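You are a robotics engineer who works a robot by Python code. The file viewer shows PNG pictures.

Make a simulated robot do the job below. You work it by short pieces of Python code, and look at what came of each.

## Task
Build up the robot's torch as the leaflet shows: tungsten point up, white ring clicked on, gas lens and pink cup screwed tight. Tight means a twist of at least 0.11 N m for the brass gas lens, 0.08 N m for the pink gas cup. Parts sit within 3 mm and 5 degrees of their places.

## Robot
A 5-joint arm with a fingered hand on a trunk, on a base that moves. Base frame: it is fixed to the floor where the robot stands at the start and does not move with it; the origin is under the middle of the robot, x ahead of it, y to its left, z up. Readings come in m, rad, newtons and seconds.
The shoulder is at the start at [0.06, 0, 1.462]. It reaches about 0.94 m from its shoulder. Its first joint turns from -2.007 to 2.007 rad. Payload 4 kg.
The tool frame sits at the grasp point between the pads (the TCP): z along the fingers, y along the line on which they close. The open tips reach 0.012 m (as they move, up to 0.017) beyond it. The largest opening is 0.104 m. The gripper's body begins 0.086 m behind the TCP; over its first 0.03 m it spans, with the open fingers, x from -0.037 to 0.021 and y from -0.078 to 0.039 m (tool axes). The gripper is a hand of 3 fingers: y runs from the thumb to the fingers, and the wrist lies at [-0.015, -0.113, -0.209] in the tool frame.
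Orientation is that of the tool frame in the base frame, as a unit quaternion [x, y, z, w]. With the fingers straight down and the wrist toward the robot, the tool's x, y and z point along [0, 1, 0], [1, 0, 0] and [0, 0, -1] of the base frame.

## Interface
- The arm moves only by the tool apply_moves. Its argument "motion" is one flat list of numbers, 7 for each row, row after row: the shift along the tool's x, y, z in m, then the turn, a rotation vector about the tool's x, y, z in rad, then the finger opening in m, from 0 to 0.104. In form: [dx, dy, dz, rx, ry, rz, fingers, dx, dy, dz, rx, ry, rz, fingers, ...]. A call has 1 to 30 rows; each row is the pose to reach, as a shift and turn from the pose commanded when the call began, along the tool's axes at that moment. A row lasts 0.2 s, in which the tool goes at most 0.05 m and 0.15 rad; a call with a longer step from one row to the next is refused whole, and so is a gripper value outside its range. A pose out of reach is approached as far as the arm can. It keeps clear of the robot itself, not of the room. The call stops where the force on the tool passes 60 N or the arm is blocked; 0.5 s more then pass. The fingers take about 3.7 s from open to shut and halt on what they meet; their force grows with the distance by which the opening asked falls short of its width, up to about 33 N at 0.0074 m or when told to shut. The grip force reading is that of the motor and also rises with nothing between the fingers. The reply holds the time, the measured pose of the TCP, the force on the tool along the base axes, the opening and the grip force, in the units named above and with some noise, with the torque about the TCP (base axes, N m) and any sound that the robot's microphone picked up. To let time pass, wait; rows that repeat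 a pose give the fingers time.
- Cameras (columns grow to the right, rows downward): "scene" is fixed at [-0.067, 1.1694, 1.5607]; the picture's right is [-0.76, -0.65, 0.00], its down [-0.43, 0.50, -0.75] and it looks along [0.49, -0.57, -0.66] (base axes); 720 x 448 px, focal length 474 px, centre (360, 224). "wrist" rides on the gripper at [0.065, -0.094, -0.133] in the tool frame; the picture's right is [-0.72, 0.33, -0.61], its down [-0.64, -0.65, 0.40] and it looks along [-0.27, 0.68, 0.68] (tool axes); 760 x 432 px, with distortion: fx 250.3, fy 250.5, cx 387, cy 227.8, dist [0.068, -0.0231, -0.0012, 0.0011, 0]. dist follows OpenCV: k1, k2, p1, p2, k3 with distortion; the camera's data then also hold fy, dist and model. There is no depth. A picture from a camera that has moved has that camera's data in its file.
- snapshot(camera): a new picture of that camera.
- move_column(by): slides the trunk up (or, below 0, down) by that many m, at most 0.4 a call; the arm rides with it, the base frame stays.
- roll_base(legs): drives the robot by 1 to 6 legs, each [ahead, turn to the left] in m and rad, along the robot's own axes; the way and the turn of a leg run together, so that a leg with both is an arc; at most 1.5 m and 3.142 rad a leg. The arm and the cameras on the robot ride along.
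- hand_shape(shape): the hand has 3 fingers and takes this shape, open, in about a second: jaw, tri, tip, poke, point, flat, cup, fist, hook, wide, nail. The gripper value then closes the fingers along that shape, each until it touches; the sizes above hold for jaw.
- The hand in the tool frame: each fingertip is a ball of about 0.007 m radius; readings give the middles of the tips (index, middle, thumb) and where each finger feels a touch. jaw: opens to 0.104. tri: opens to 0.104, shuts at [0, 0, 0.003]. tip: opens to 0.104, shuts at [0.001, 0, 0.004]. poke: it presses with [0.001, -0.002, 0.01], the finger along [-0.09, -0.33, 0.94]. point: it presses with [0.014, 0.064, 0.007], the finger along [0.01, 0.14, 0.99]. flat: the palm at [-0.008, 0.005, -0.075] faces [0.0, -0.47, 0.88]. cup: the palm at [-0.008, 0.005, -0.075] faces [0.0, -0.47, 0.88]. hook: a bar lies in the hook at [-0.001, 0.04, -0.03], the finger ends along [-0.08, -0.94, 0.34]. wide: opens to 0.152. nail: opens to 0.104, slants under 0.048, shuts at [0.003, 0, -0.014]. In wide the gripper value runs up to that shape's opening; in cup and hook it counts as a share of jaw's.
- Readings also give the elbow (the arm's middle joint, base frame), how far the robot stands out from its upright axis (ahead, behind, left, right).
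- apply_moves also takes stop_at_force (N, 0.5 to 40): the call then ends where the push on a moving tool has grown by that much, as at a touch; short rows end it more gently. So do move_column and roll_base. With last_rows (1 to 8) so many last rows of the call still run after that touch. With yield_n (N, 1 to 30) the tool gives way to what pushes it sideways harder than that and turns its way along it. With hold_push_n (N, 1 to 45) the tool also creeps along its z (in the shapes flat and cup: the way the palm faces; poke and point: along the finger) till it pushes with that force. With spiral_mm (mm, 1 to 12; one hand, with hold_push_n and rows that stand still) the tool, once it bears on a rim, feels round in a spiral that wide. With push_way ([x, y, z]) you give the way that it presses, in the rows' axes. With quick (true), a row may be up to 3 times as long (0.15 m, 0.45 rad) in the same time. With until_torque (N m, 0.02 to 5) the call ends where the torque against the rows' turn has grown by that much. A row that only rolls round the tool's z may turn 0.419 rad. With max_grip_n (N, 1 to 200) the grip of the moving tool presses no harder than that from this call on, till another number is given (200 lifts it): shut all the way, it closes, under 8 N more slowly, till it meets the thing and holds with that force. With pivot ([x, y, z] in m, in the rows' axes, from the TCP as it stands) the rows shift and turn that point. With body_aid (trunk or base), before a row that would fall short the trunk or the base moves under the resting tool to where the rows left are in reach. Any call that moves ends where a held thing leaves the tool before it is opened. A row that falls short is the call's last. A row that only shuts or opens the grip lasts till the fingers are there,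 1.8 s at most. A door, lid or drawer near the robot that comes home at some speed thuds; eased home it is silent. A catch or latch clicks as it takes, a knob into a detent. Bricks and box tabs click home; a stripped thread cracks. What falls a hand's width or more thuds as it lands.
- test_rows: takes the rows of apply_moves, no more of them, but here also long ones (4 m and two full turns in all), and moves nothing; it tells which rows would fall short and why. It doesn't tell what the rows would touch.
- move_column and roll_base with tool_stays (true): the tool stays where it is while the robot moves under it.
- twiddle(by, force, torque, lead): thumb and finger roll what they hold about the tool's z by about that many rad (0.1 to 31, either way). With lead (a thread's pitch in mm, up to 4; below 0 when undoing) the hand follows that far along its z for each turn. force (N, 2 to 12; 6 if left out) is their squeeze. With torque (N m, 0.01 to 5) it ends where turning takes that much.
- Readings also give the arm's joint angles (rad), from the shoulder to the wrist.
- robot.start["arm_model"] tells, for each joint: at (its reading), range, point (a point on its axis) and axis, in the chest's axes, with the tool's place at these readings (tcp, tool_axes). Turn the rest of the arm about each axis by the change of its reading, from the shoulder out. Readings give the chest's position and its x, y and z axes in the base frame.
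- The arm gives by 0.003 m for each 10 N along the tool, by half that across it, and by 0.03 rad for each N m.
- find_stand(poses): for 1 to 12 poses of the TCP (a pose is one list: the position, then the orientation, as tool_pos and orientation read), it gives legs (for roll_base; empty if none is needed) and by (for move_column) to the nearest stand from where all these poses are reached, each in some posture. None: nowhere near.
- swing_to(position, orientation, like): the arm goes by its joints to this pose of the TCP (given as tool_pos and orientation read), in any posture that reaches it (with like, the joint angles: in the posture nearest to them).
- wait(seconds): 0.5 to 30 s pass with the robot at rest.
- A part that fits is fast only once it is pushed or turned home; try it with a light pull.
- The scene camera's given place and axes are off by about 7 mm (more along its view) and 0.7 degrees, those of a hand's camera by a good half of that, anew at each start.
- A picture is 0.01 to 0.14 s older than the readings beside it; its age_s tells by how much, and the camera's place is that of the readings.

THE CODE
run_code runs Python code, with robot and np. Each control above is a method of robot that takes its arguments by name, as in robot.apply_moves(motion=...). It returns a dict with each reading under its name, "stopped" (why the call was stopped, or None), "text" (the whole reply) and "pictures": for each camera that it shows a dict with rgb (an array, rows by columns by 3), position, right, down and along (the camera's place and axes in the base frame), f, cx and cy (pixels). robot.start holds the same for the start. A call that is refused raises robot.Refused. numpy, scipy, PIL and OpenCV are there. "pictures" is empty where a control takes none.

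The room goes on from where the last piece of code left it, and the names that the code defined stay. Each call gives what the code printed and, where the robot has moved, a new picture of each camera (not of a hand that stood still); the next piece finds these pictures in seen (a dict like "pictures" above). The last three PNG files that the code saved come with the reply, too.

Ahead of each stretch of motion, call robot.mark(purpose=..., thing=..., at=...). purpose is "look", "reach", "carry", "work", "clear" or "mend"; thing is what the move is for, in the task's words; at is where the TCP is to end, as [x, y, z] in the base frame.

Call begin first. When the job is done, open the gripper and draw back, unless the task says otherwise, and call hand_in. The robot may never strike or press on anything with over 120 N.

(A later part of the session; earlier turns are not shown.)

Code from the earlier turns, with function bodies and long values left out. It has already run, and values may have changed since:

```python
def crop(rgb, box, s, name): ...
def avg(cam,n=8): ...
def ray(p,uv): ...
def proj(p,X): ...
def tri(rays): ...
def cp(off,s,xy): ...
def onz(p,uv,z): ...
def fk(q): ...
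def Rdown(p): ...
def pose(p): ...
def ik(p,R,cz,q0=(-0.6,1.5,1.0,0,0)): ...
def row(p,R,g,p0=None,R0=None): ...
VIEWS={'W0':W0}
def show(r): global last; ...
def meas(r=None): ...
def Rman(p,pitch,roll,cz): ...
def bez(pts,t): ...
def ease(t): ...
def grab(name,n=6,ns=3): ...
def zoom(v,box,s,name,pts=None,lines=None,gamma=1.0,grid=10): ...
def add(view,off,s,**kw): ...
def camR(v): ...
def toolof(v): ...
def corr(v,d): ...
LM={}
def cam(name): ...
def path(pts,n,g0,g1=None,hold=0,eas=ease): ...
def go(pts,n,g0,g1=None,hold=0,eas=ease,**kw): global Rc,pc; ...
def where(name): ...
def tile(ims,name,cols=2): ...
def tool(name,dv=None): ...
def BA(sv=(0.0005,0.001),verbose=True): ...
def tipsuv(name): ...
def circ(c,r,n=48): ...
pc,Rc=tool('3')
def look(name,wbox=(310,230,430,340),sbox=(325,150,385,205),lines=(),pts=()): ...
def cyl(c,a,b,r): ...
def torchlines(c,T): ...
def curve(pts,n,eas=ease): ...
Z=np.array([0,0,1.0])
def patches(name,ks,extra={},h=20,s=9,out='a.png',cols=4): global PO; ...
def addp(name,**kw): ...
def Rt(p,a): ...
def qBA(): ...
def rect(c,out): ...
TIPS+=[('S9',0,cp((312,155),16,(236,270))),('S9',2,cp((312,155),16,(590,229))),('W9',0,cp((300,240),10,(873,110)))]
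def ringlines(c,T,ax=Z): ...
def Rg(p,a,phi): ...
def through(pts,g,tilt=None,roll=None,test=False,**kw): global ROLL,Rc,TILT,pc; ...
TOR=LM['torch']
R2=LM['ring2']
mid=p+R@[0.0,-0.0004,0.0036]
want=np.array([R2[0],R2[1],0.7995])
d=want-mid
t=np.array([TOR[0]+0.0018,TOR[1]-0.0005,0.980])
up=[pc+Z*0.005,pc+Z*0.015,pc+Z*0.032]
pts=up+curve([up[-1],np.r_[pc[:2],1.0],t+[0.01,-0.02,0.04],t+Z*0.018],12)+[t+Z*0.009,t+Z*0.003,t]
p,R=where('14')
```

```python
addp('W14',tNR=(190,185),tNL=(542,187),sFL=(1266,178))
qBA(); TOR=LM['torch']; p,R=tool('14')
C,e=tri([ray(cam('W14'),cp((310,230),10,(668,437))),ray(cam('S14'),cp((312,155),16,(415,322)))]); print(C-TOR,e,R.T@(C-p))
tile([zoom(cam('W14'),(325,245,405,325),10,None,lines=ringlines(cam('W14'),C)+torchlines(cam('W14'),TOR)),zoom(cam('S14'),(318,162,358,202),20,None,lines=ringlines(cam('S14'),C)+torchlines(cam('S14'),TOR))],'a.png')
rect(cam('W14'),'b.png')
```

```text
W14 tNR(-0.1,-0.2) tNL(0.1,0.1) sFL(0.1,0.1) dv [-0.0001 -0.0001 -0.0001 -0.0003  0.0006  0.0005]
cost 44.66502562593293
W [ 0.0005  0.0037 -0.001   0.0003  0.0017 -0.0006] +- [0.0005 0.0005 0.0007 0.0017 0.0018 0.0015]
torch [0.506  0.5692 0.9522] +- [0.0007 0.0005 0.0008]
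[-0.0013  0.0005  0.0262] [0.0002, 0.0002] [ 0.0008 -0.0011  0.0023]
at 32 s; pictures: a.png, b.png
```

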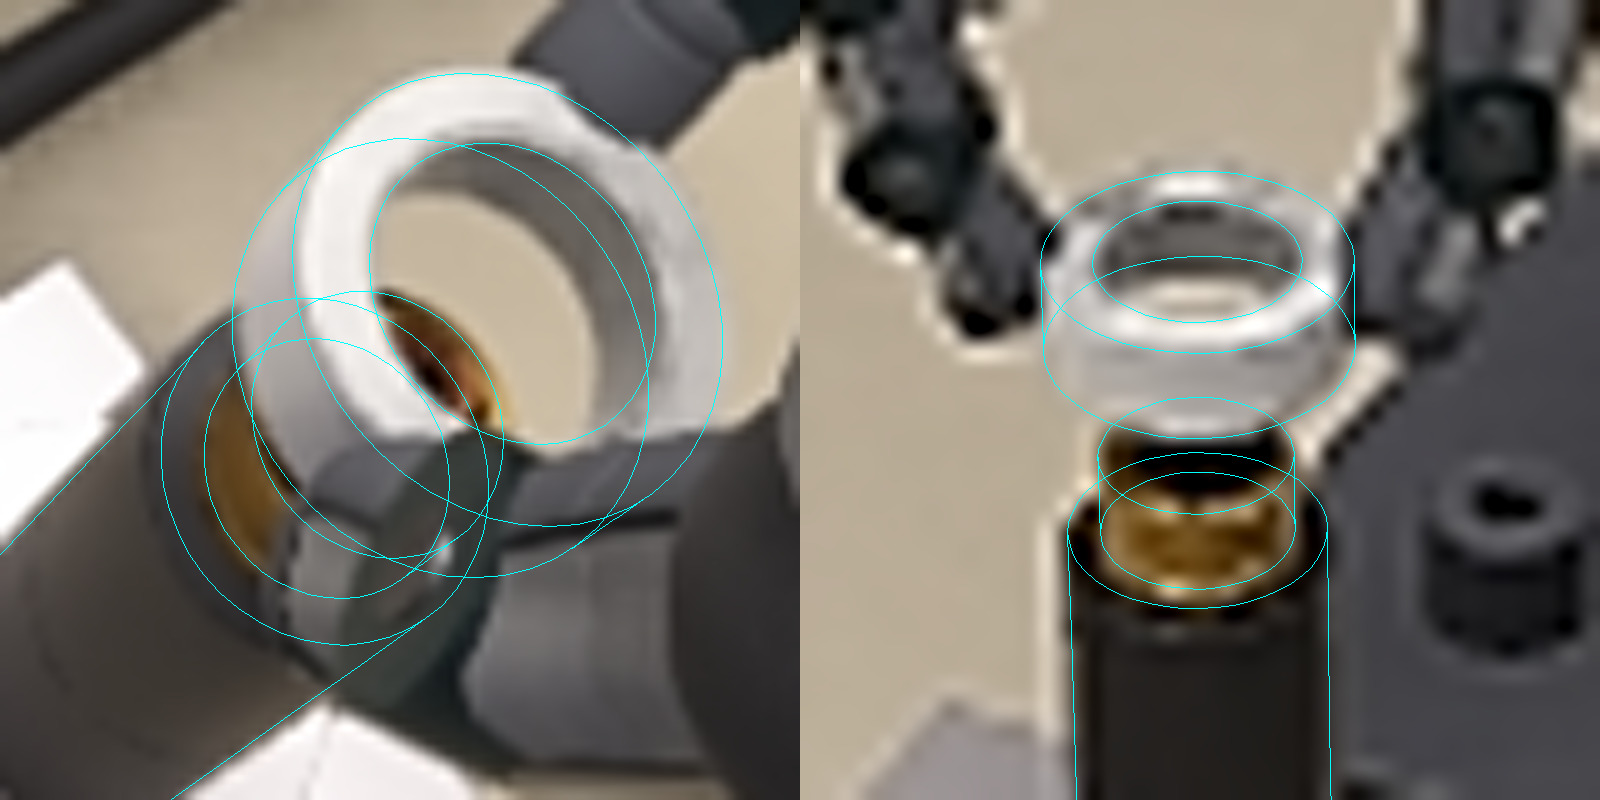

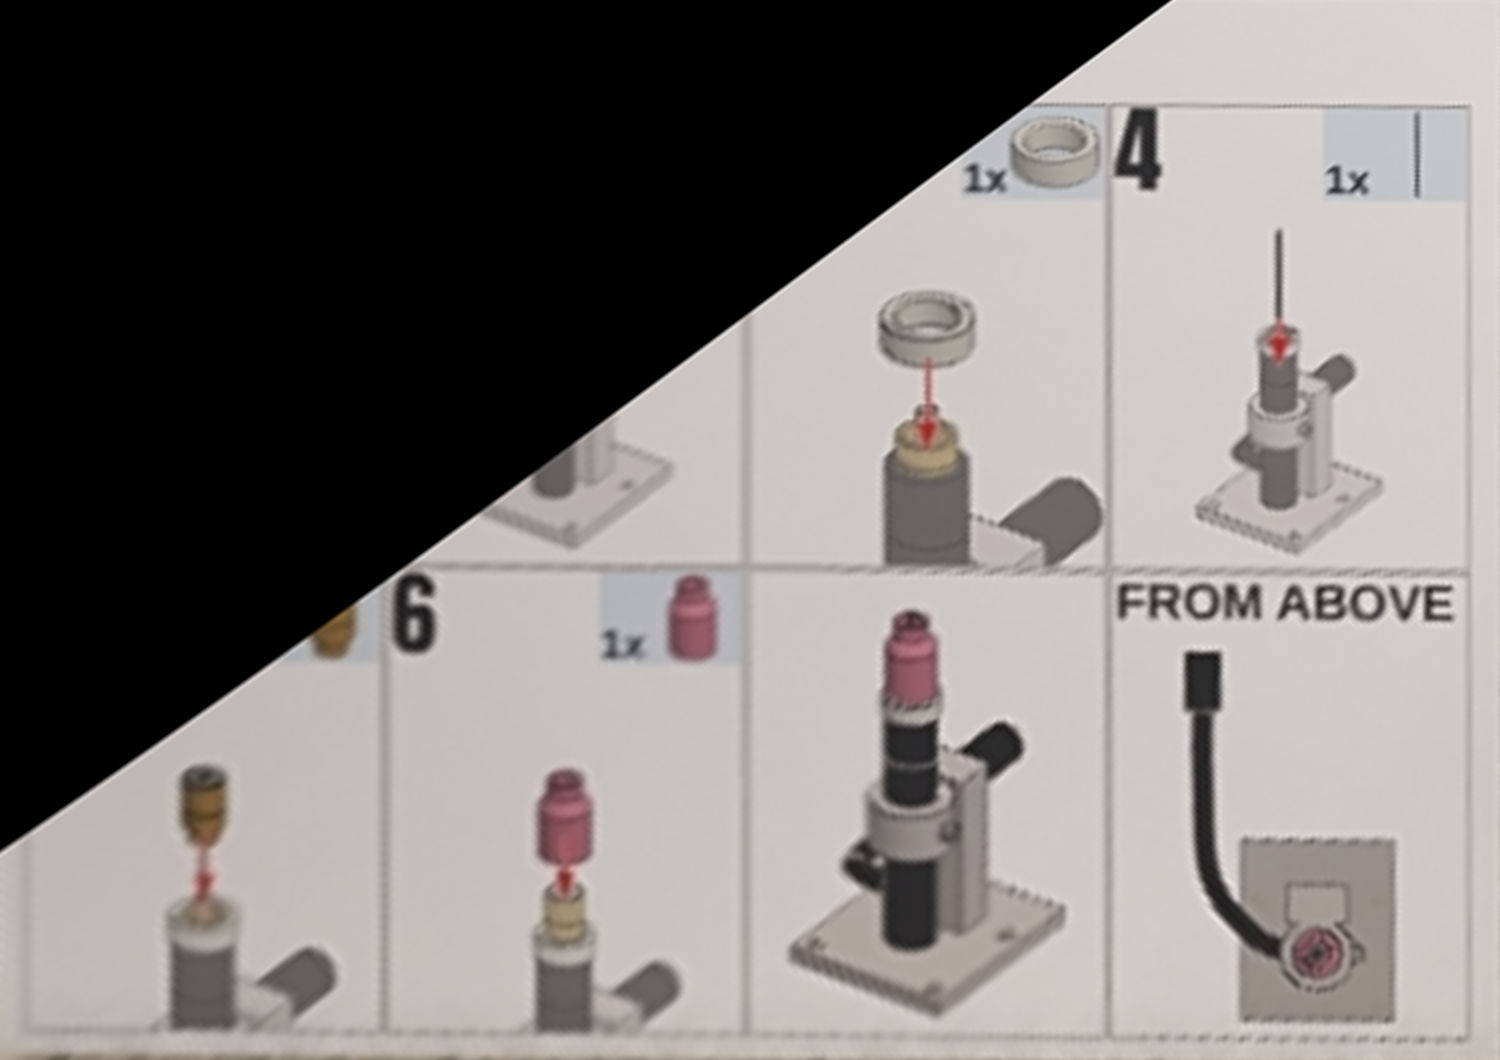

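```python
b=pc+[0.0012,-0.0005,0]; ZR0=pc[2]; zcam0=toolof(VIEWS['W14'])[0][2]
r=through([b-Z*h for h in (0.005,0.010,0.013,0.015,0.017,0.019,0.021,0.023,0.0245)],0.0,stop_at_force=5)
w,s=grab('15'); p,R=where('15'); print('went',zcam0-p[2])
look('15',wbox=(310,230,430,330),sbox=(312,160,362,220))
```

```text
time_s: 34.4
tool_pos: [0.508, 0.5707, 0.9546]
orientation: [0.45, 0.888, 0.041, -0.081]
wrist_force: [-0.9, -0.6, 1.1]
ft_torque: [-0.01, 0.02, -0.04]
finger_gap: 0.0267
grip_force: 15.8
shape: tip
fingertips: [[0.0009, 0.0192, 0.0043], [-0.0076, -0.0027, -0.0593], [0.0016, -0.0221, 0.0027]]
touch: [[-0.0001, 0.0149, 0.0039], -, [0.002, -0.0174, 0.0027]]
joint angles: [-0.869, 1.276, 0.0, 1.129, 0.0, 0.068, 0.3]
joints allow a turn about the tool's z of: [0.0, 0.0]
robot x, y, heading: [0.0002, -0.0021, 0.003]
chest position: [-0.0006, 0.0008, 1.3326] 
stopped: None 

tool by camera [0.5082 0.5685 0.9555] - commanded [-0.0009  0.0002 -0.    ] tilt [-0.0248  0.1828  0.25  ]
went 0.024920364969752473
at 34 s; pictures: scene, wrist, a.png, b.png
```

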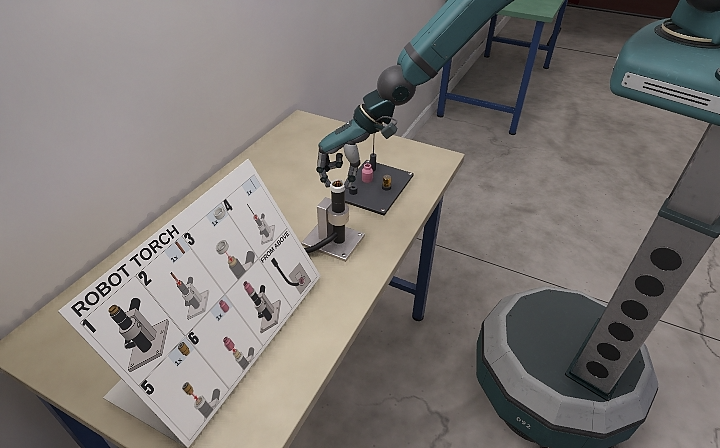

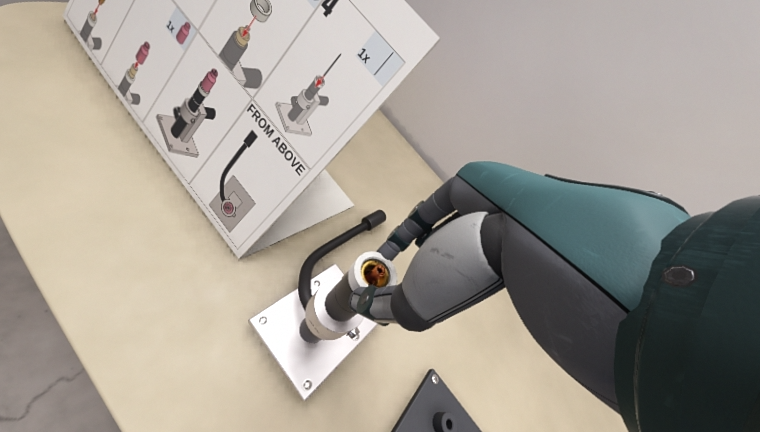

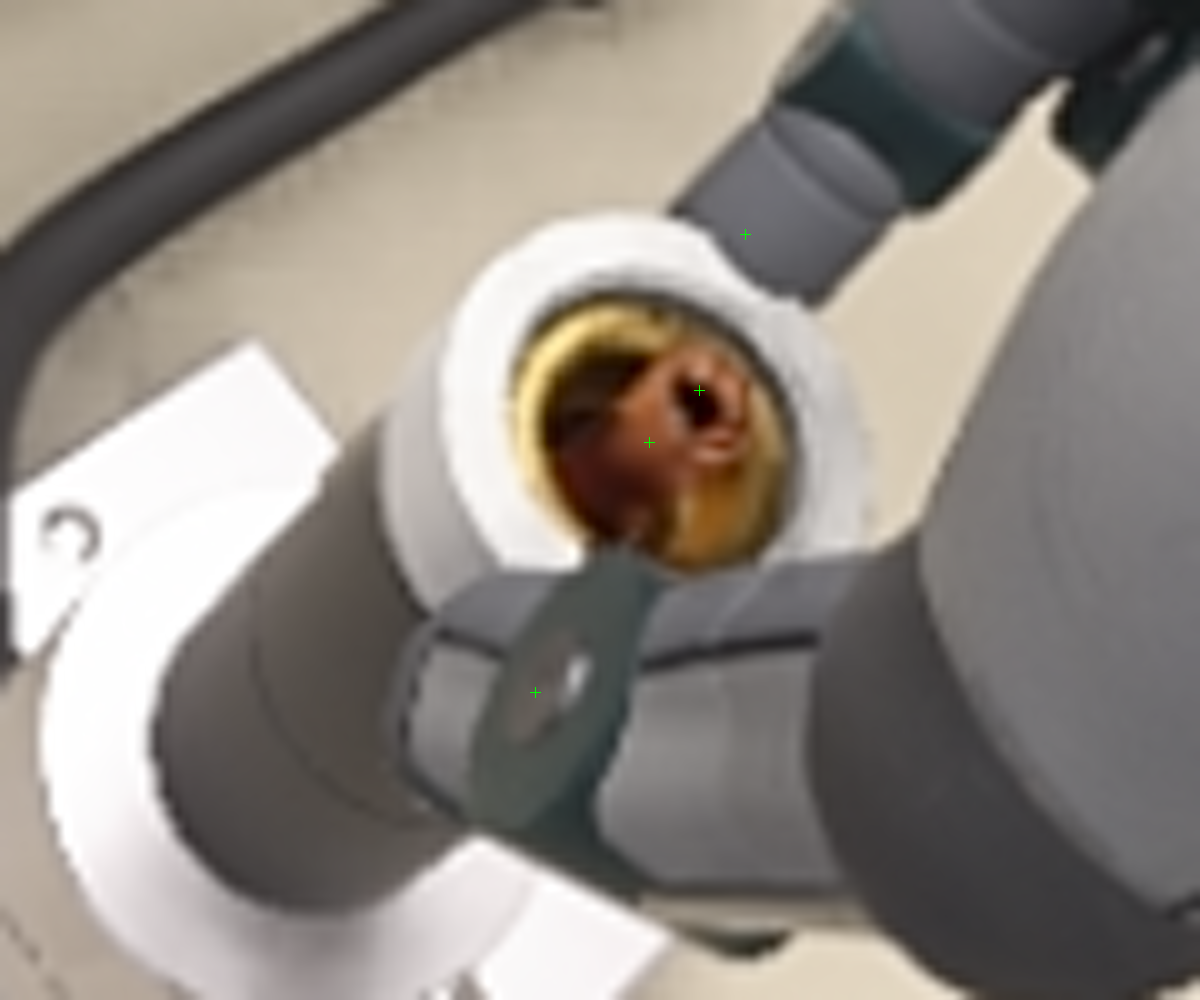

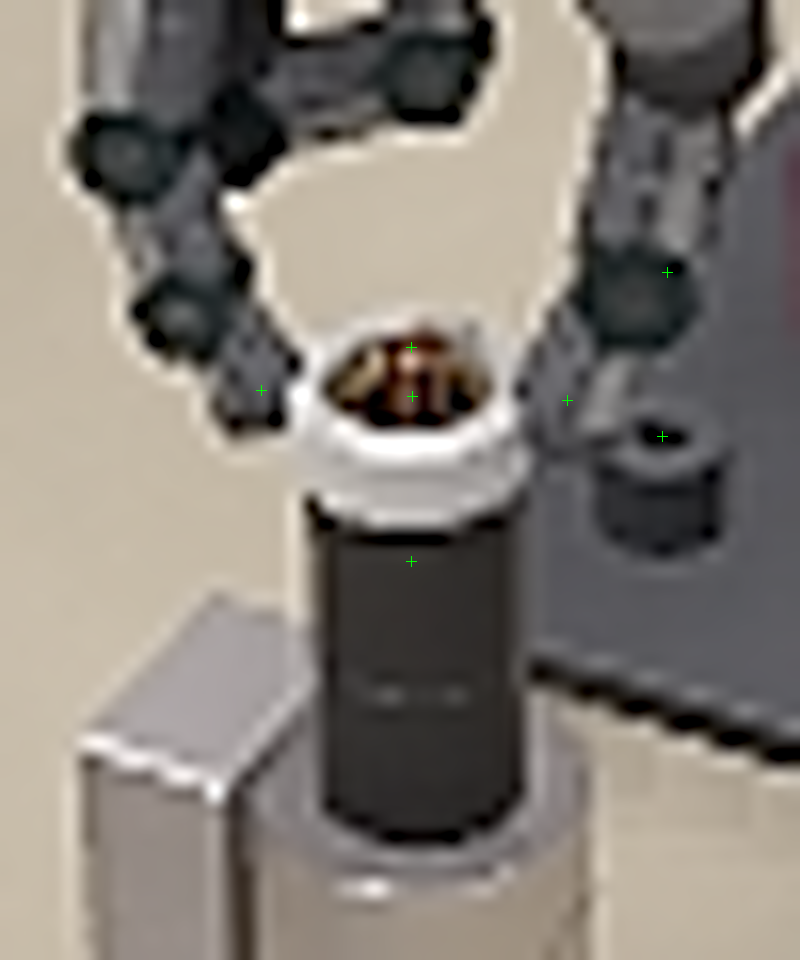

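```python
robot.mark(purpose='work',thing='white ring',at=[0.508,0.569,0.952])
b=pc+[-0.0003,0,0]
r=through([b-Z*h for h in (0.001,0.002,0.003,0.004,0.005,0.006)],0.0,stop_at_force=16)
w,s=grab('16'); p,R=where('16'); print('went',zcam0-p[2])
look('16',wbox=(310,230,430,330),sbox=(312,160,362,220))
```

```text
time_s: 35.9
tool_pos: [0.5068, 0.57, 0.952]
orientation: [0.45, 0.888, 0.043, -0.082]
wrist_force: [-1.6, -0.8, 6.0]
ft_torque: [-0.02, 0.04, 0.01]
finger_gap: 0.0271
grip_force: 16.1
shape: tip
fingertips: [[0.0009, 0.0192, 0.0043], [-0.0076, -0.0027, -0.0593], [0.0014, -0.0219, 0.0026]]
touch: [[-0.0003, 0.0153, 0.0038], -, [0.0026, -0.0167, 0.0034]]
joint angles: [-0.871, 1.285, 0.0, 1.122, 0.0, 0.065, 0.3]
joints allow a turn about the tool's z of: [0.0, 0.0]
robot x, y, heading: [0.0002, -0.0021, 0.003]
chest position: [-0.0011, 0.0002, 1.3327]
heard: snap 
stopped: None 

tool by camera [0.508  0.5693 0.9527] - commanded [-0.0007  0.001   0.0032] tilt [-0.0262  0.1854  0.2505]
went 0.027734630453805198
at 36 s; pictures: scene, wrist, a.png, b.png
```

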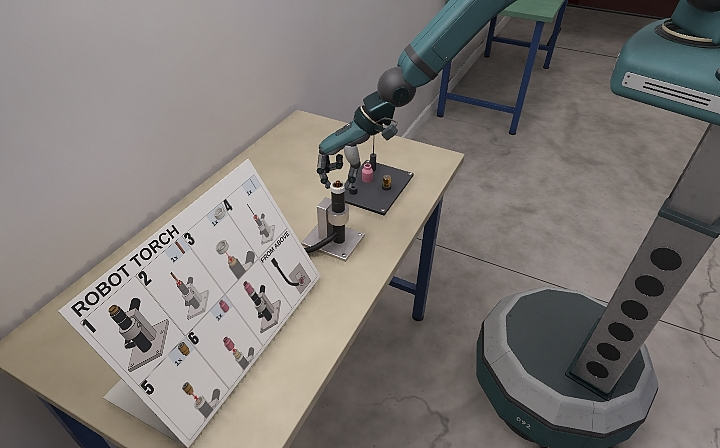

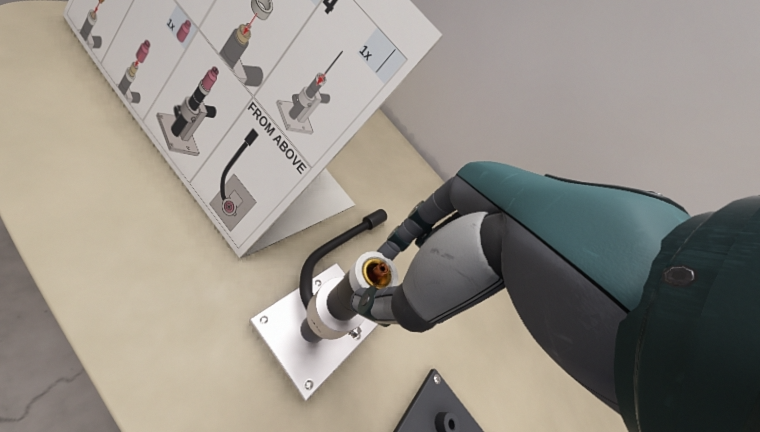

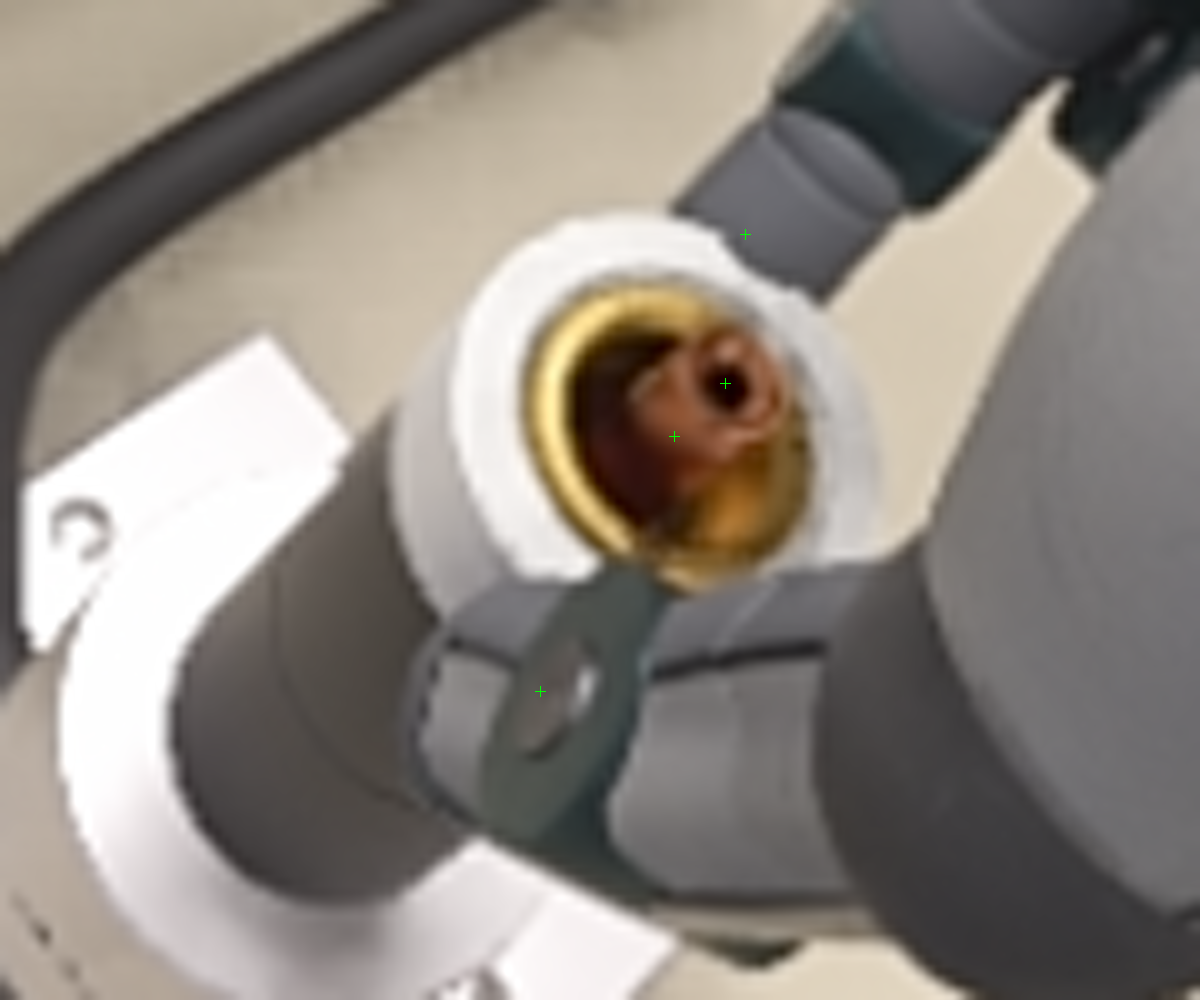

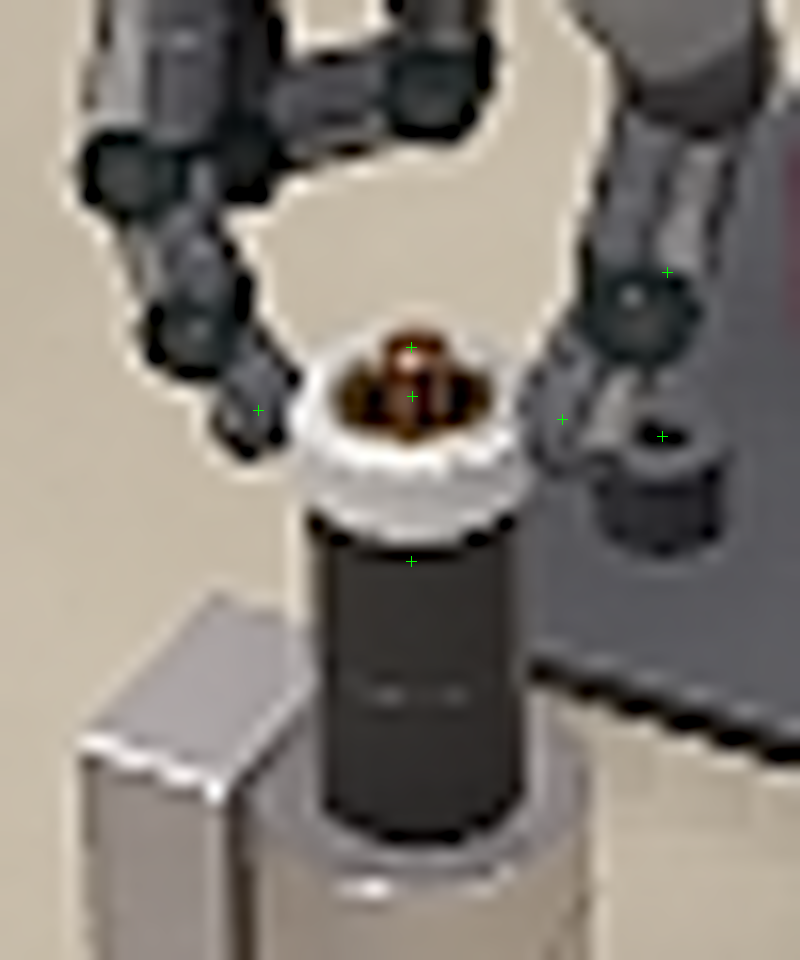

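```python
b=pc.copy()
r=through([b+Z*h for h in (0.002,0.0035,0.0044,0.0044,0.0044,0.0044)],0.0)
w,s=grab('17'); p,R=where('17'); print('went',zcam0-p[2])
tile([zoom(VIEWS[n],(335,240,415,320),10,None) for n in ('W16','W17')],'a.png')
```

```text
time_s: 37.2
tool_pos: [0.508, 0.5692, 0.9533]
orientation: [0.45, 0.888, 0.041, -0.081]
wrist_force: [-2.1, 0.7, -1.5]
mean force: [-1.71, 1.46, -0.95]
ft_torque: [-0.01, 0.04, -0.05]
finger_gap: 0.0272
grip_force: 16.1
shape: tip
fingertips: [[0.0009, 0.0192, 0.0043], [-0.0076, -0.0027, -0.0593], [0.0014, -0.0219, 0.0026]]
touch: [[-0.0003, 0.0147, 0.0035], -, [0.0024, -0.0178, 0.0028]]
joint angles: [-0.869, 1.279, 0.0, 1.129, 0.0, 0.065, 0.3]
joints allow a turn about the tool's z of: [0.0, 0.0]
robot x, y, heading: [0.0002, -0.0021, 0.003]
chest position: [-0.0005, 0.0002, 1.3326] 
stopped: None 

tool by camera [0.5066 0.5696 0.9536] - commanded [-0.0021  0.0013 -0.0003] tilt [-0.025   0.1836  0.2539]
went 0.026769573564895954
at 37 s; pictures: scene, wrist, a.png
```

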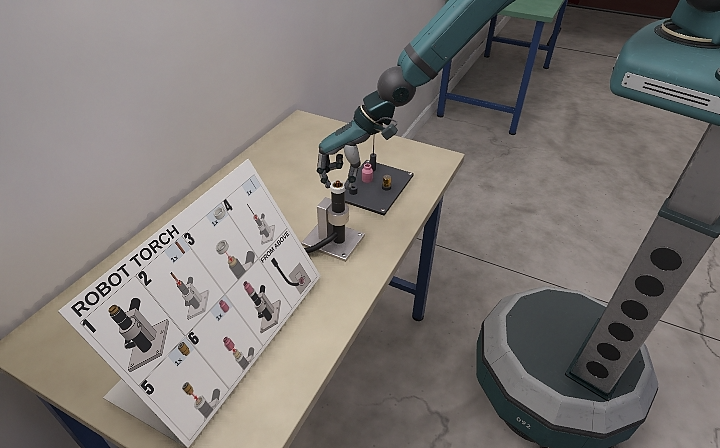

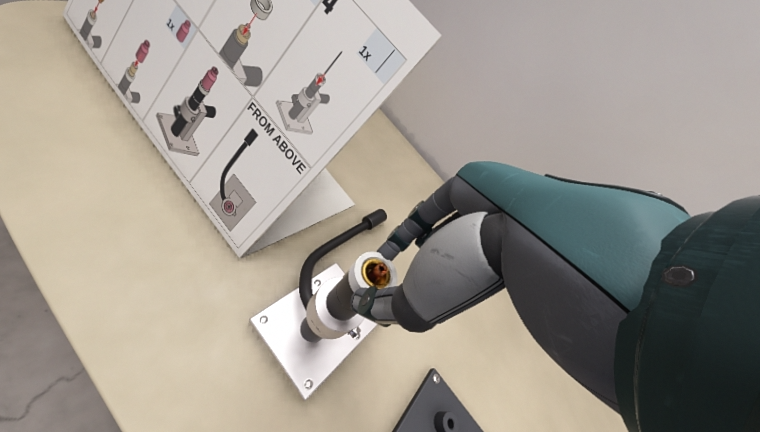

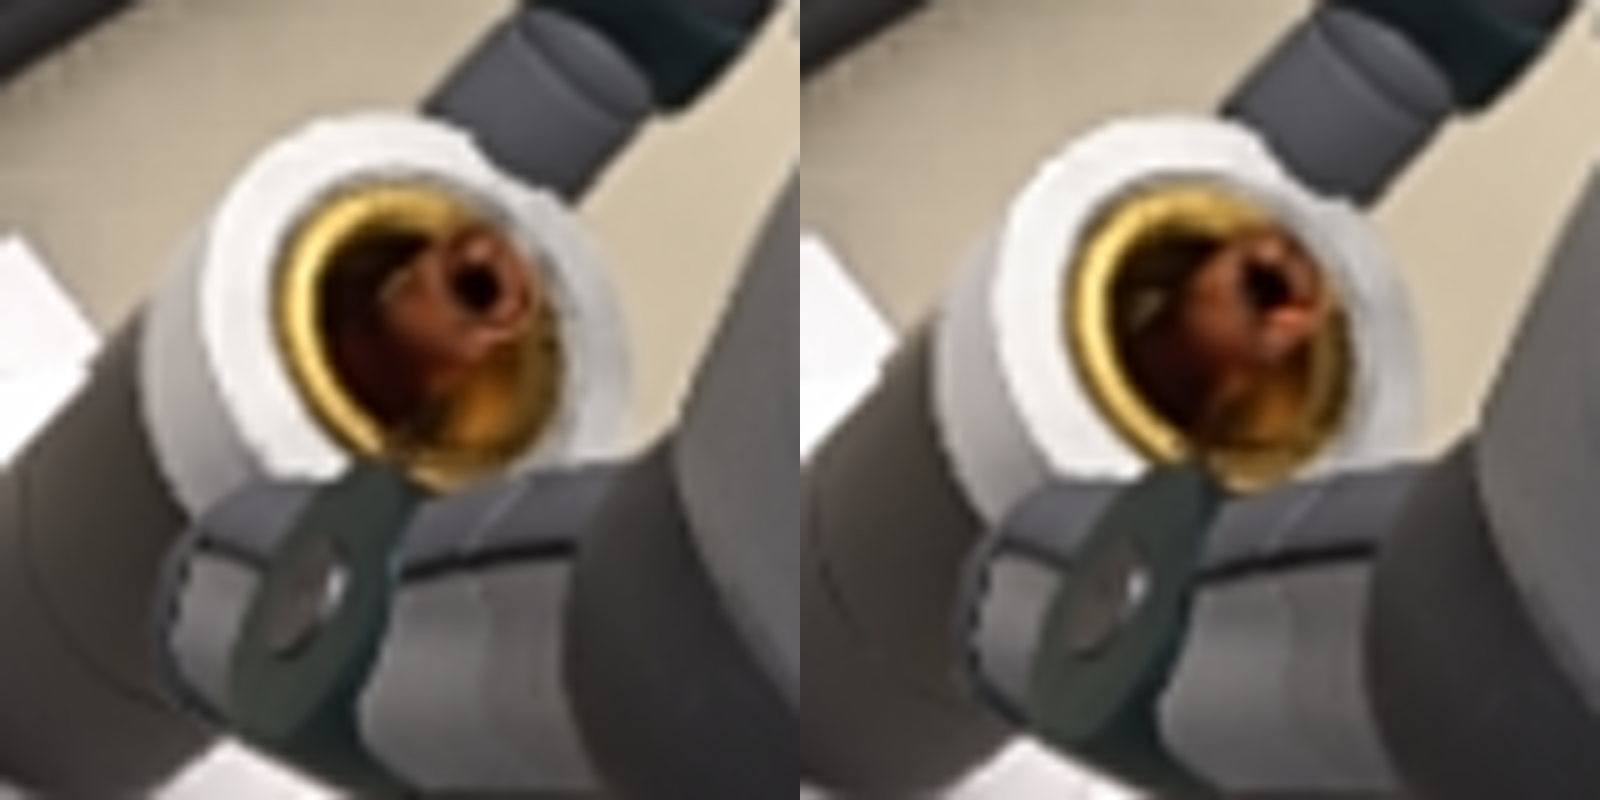

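```python
robot.mark(purpose='clear',thing='white ring',at=[0.508,0.569,0.98])
b=pc.copy()+[-0.0005,0.0005,-0.0005]
through([b,b+Z*0.010,b+Z*0.026],0.042)
w,s=grab('18'); where('18')
robot.mark(purpose='reach',thing='tungsten',at=[0.632,0.292,0.9185])
t=np.array([0.6325,0.2915,0.962])
pts=curve([pc,pc+[0.04,-0.04,0.025],[0.632,0.31,1.0],t+Z*0.014],12)+[t+Z*0.006,t]
through(pts,list(np.linspace(0.042,0.022,12))+[0.022]*2,tilt=list(np.linspace(0,-0.06,12))+[-0.06]*2,roll=list(np.linspace(0.28,0,10))+[0]*4)
w,s=grab('19'); p,R=where('19')
look('19',wbox=(280,235,410,335),sbox=(345,100,405,170))
patches('W19',['sNL','sFL','chold','lens','sNR','sFR','cup','whold'],out='c.png')
```

```text
time_s: 38.3
tool_pos: [0.5076, 0.5713, 0.9781]
orientation: [0.45, 0.888, 0.043, -0.082]
wrist_force: [0.0, -0.2, 0.5]
ft_torque: [-0.03, 0.01, 0.01]
finger_gap: 0.0398
grip_force: 0.0
shape: tip
fingertips: [[-0.0003, 0.0278, 0.0044], [-0.0081, -0.0041, -0.0509], [-0.0002, -0.0293, 0.0032]]
joint angles: [-0.871, 1.216, 0.0, 1.169, 0.0, 0.086, 0.3]
joints allow a turn about the tool's z of: [0.0, 0.0]
robot x, y, heading: [0.0002, -0.0021, 0.003]
chest position: [-0.0001, 0.0001, 1.3326] 
stopped: None 

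tool by camera [0.5075 0.5692 0.9799] - commanded [-0.0008  0.0005  0.0005] tilt [-0.027   0.1837  0.2487]
time_s: 41.6
tool_pos: [0.6311, 0.2934, 0.9606]
orientation: [0.531, 0.847, 0.027, 0.017]
wrist_force: [-0.7, 0.0, 0.0]
ft_torque: [0.01, -0.01, -0.01]
finger_gap: 0.0213
grip_force: 0.0
shape: tip
fingertips: [[0.0011, 0.0187, 0.0038], [-0.0084, -0.0038, -0.0484], [0.0006, -0.0191, 0.0031]]
joint angles: [-0.45, 1.08, 0.0, 1.576, 0.0, -0.225, -0.002]
joints allow a turn about the tool's z of: [0.0, 0.0]
robot x, y, heading: [0.0002, -0.0021, 0.003]
chest position: [-0.0002, -0.0003, 1.3326] 
stopped: None 

tool by camera [0.633  0.293  0.9622] - commanded [0.0005 0.0015 0.0002] tilt [-0.0676 -0.0016 -0.004 ]
at 42 s; pictures: scene, wrist, a.png, b.png, c.png
```

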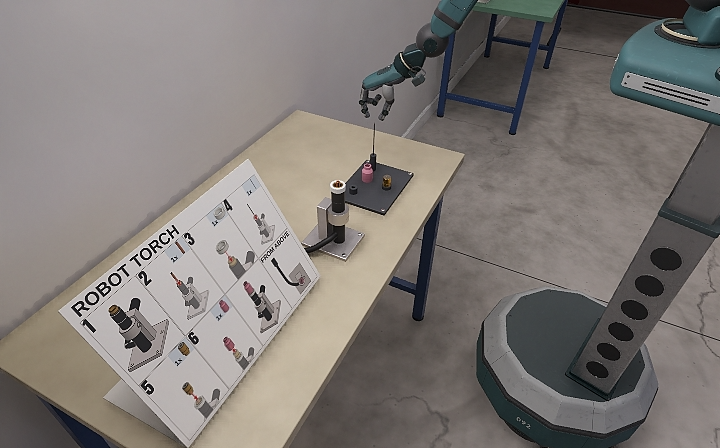

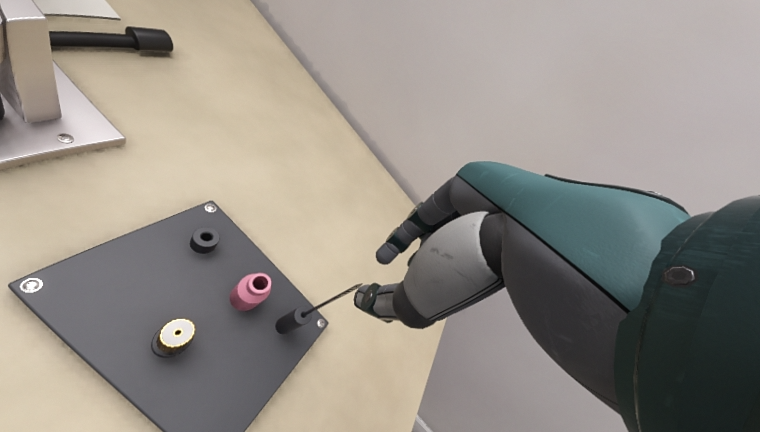

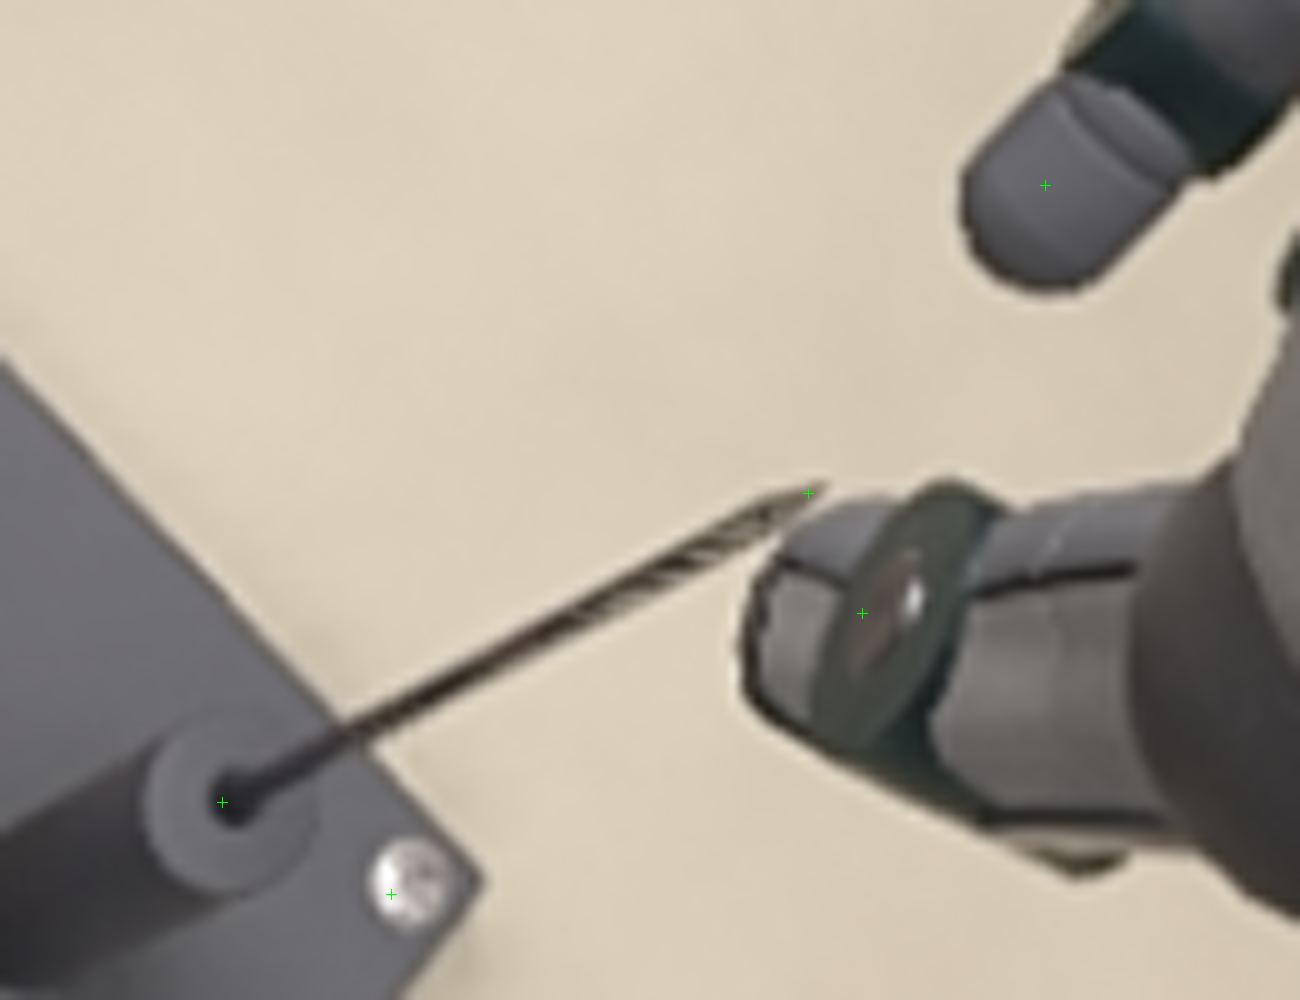

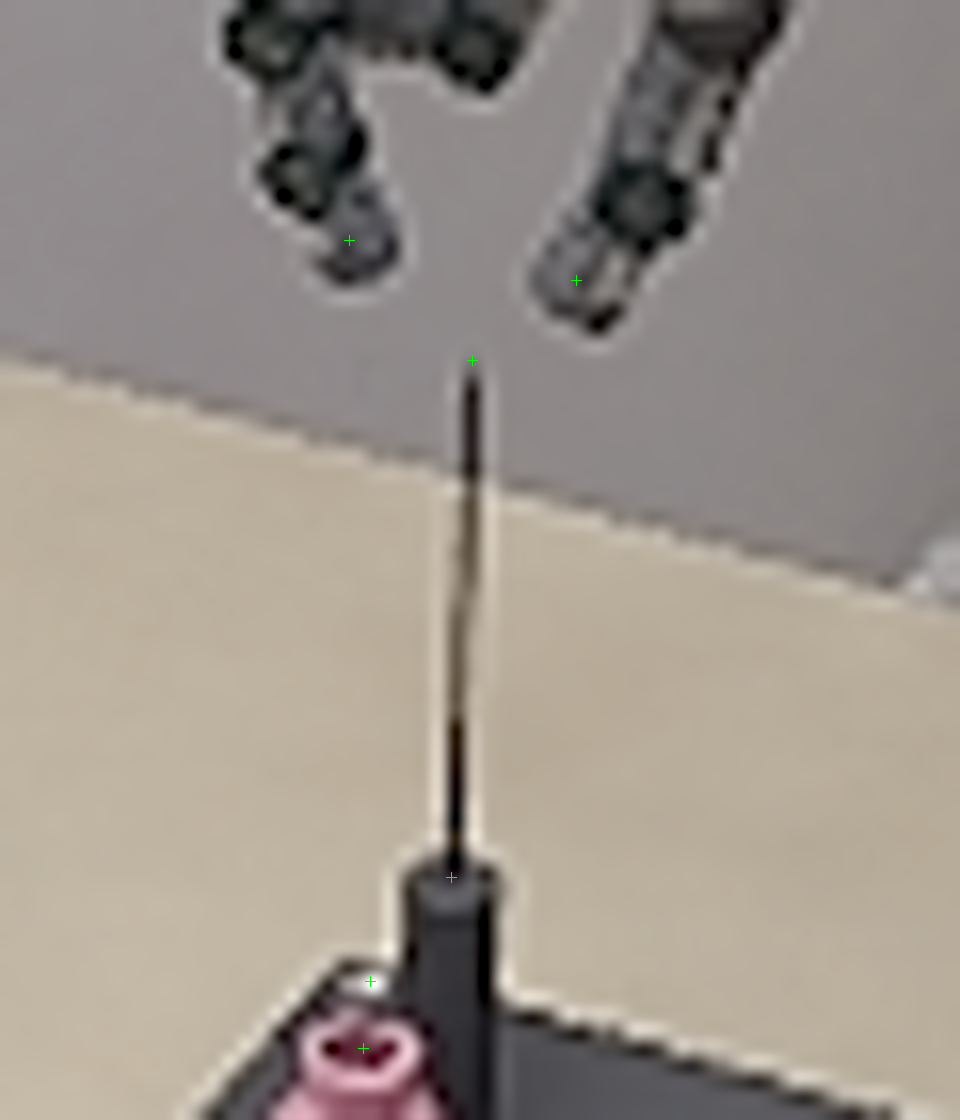

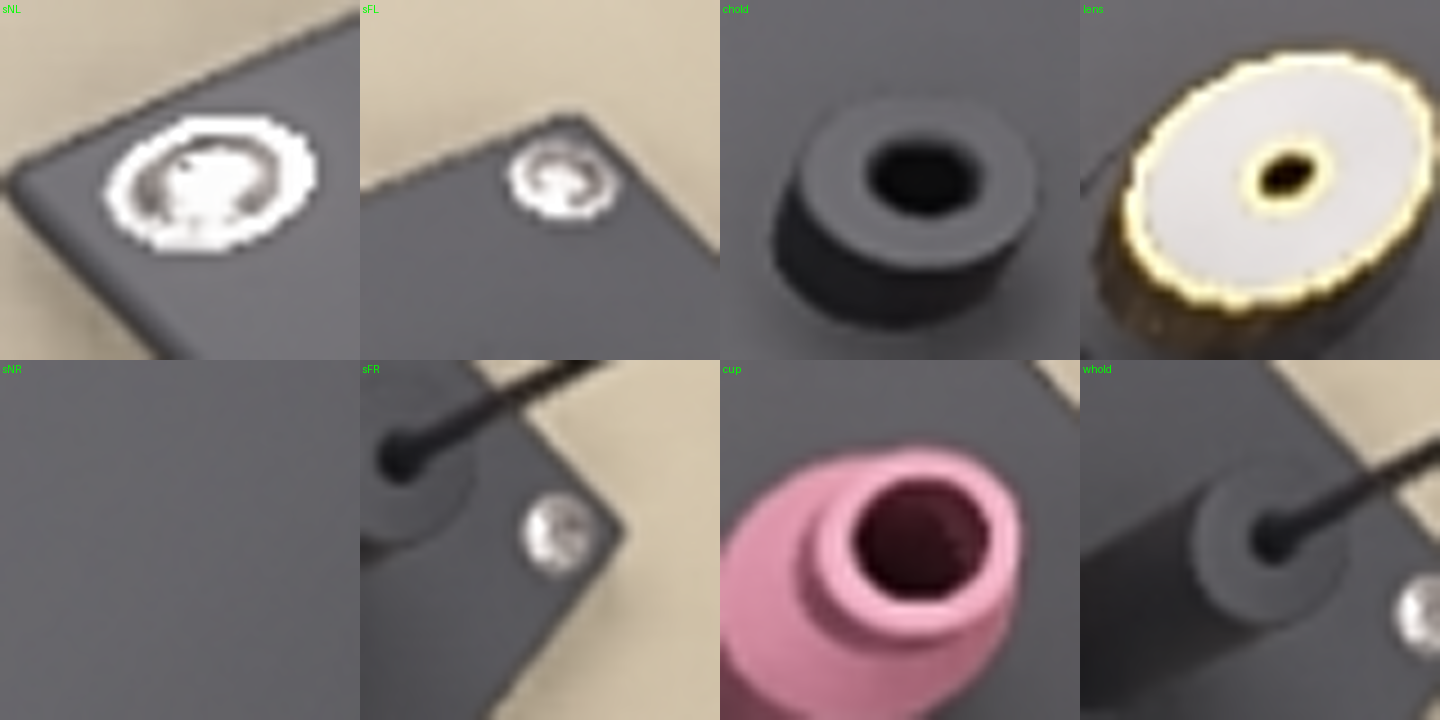

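```python
addp('W19',sNL=(212,184),sFL=(564,180),chold=(921,178),lens=(1286,176),sFR=(558,533),cup=(921,539),whold=(1273,540))
add('W19',(280,235),10,wtip=(826,484))
TIPS+=[('S19',0,cp((345,100),16,(355,244))),('S19',2,cp((345,100),16,(578,279))),('W19',0,cp((280,235),10,(1047,207)))]
qBA(); TOR=LM['torch']; p,R=tool('19'); print(p,LM['wtip'],LM['whold'])
want=LM['wtip']+(LM['whold']-LM['wtip'])*0.26
d=want-(p+R@[0.0008,-0.0003,0.004]); print(d)
t=pc+d
through([np.r_[t[:2],pc[2]-0.008],t+Z*0.022,t+Z*0.011,t+Z*0.004,t],[0.02,0.017,0.014,0.014,0.014])
w,s=grab('20'); p,R=where('20')
look('20',wbox=(300,225,430,325),sbox=(345,105,405,170))
patches('W20',['sNL','sFL','chold','lens','sFR','cup','whold'],out='c.png')
```

```text
W19 sNL(-0.1,-0.1) sFL(-0.1,0.0) chold(0.2,0.1) lens(-0.0,-0.0) sFR(-0.1,0.1) cup(-0.1,0.2) whold(0.2,-0.3) wtip(-0.1,0.0) dv [-0.0006  0.0001 -0.0003 -0.001  -0.0018  0.0002]
cost 51.99103584522595
W [ 0.0004  0.0035 -0.0012  0.0006  0.0016 -0.0007] +- [0.0004 0.0005 0.0007 0.0016 0.0017 0.0014]
torch [0.5059 0.5694 0.9523] +- [0.0006 0.0005 0.0008]
[0.6321 0.2933 0.9617] [0.6315 0.2925 0.9406] [0.6311 0.2929 0.8411]
[-0.0004 -0.0013 -0.043 ]
time_s: 42.8
tool_pos: [0.6314, 0.2911, 0.9177]
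orientation: [0.531, 0.846, 0.026, 0.017]
wrist_force: [-0.3, 0.7, 0.6]
ft_torque: [-0.04, 0.03, -0.02]
finger_gap: 0.0151
grip_force: 0.0
shape: tip
fingertips: [[0.0002, 0.0142, 0.0037], [-0.0091, -0.0033, -0.0471], [-0.0001, -0.0148, 0.0037]]
joint angles: [-0.447, 1.19, 0.0, 1.506, 0.0, -0.265, -0.003]
joints allow a turn about the tool's z of: [0.0, 0.0]
robot x, y, heading: [0.0002, -0.0021, 0.003]
chest position: [0.0, -0.0001, 1.3326] 
stopped: None 

tool by camera [0.6317 0.2919 0.919 ] - commanded [-0.0005  0.0017 -0.    ] tilt [-0.0666 -0.0023 -0.0029]
at 43 s; pictures: scene, wrist, a.png, b.png, c.png
```

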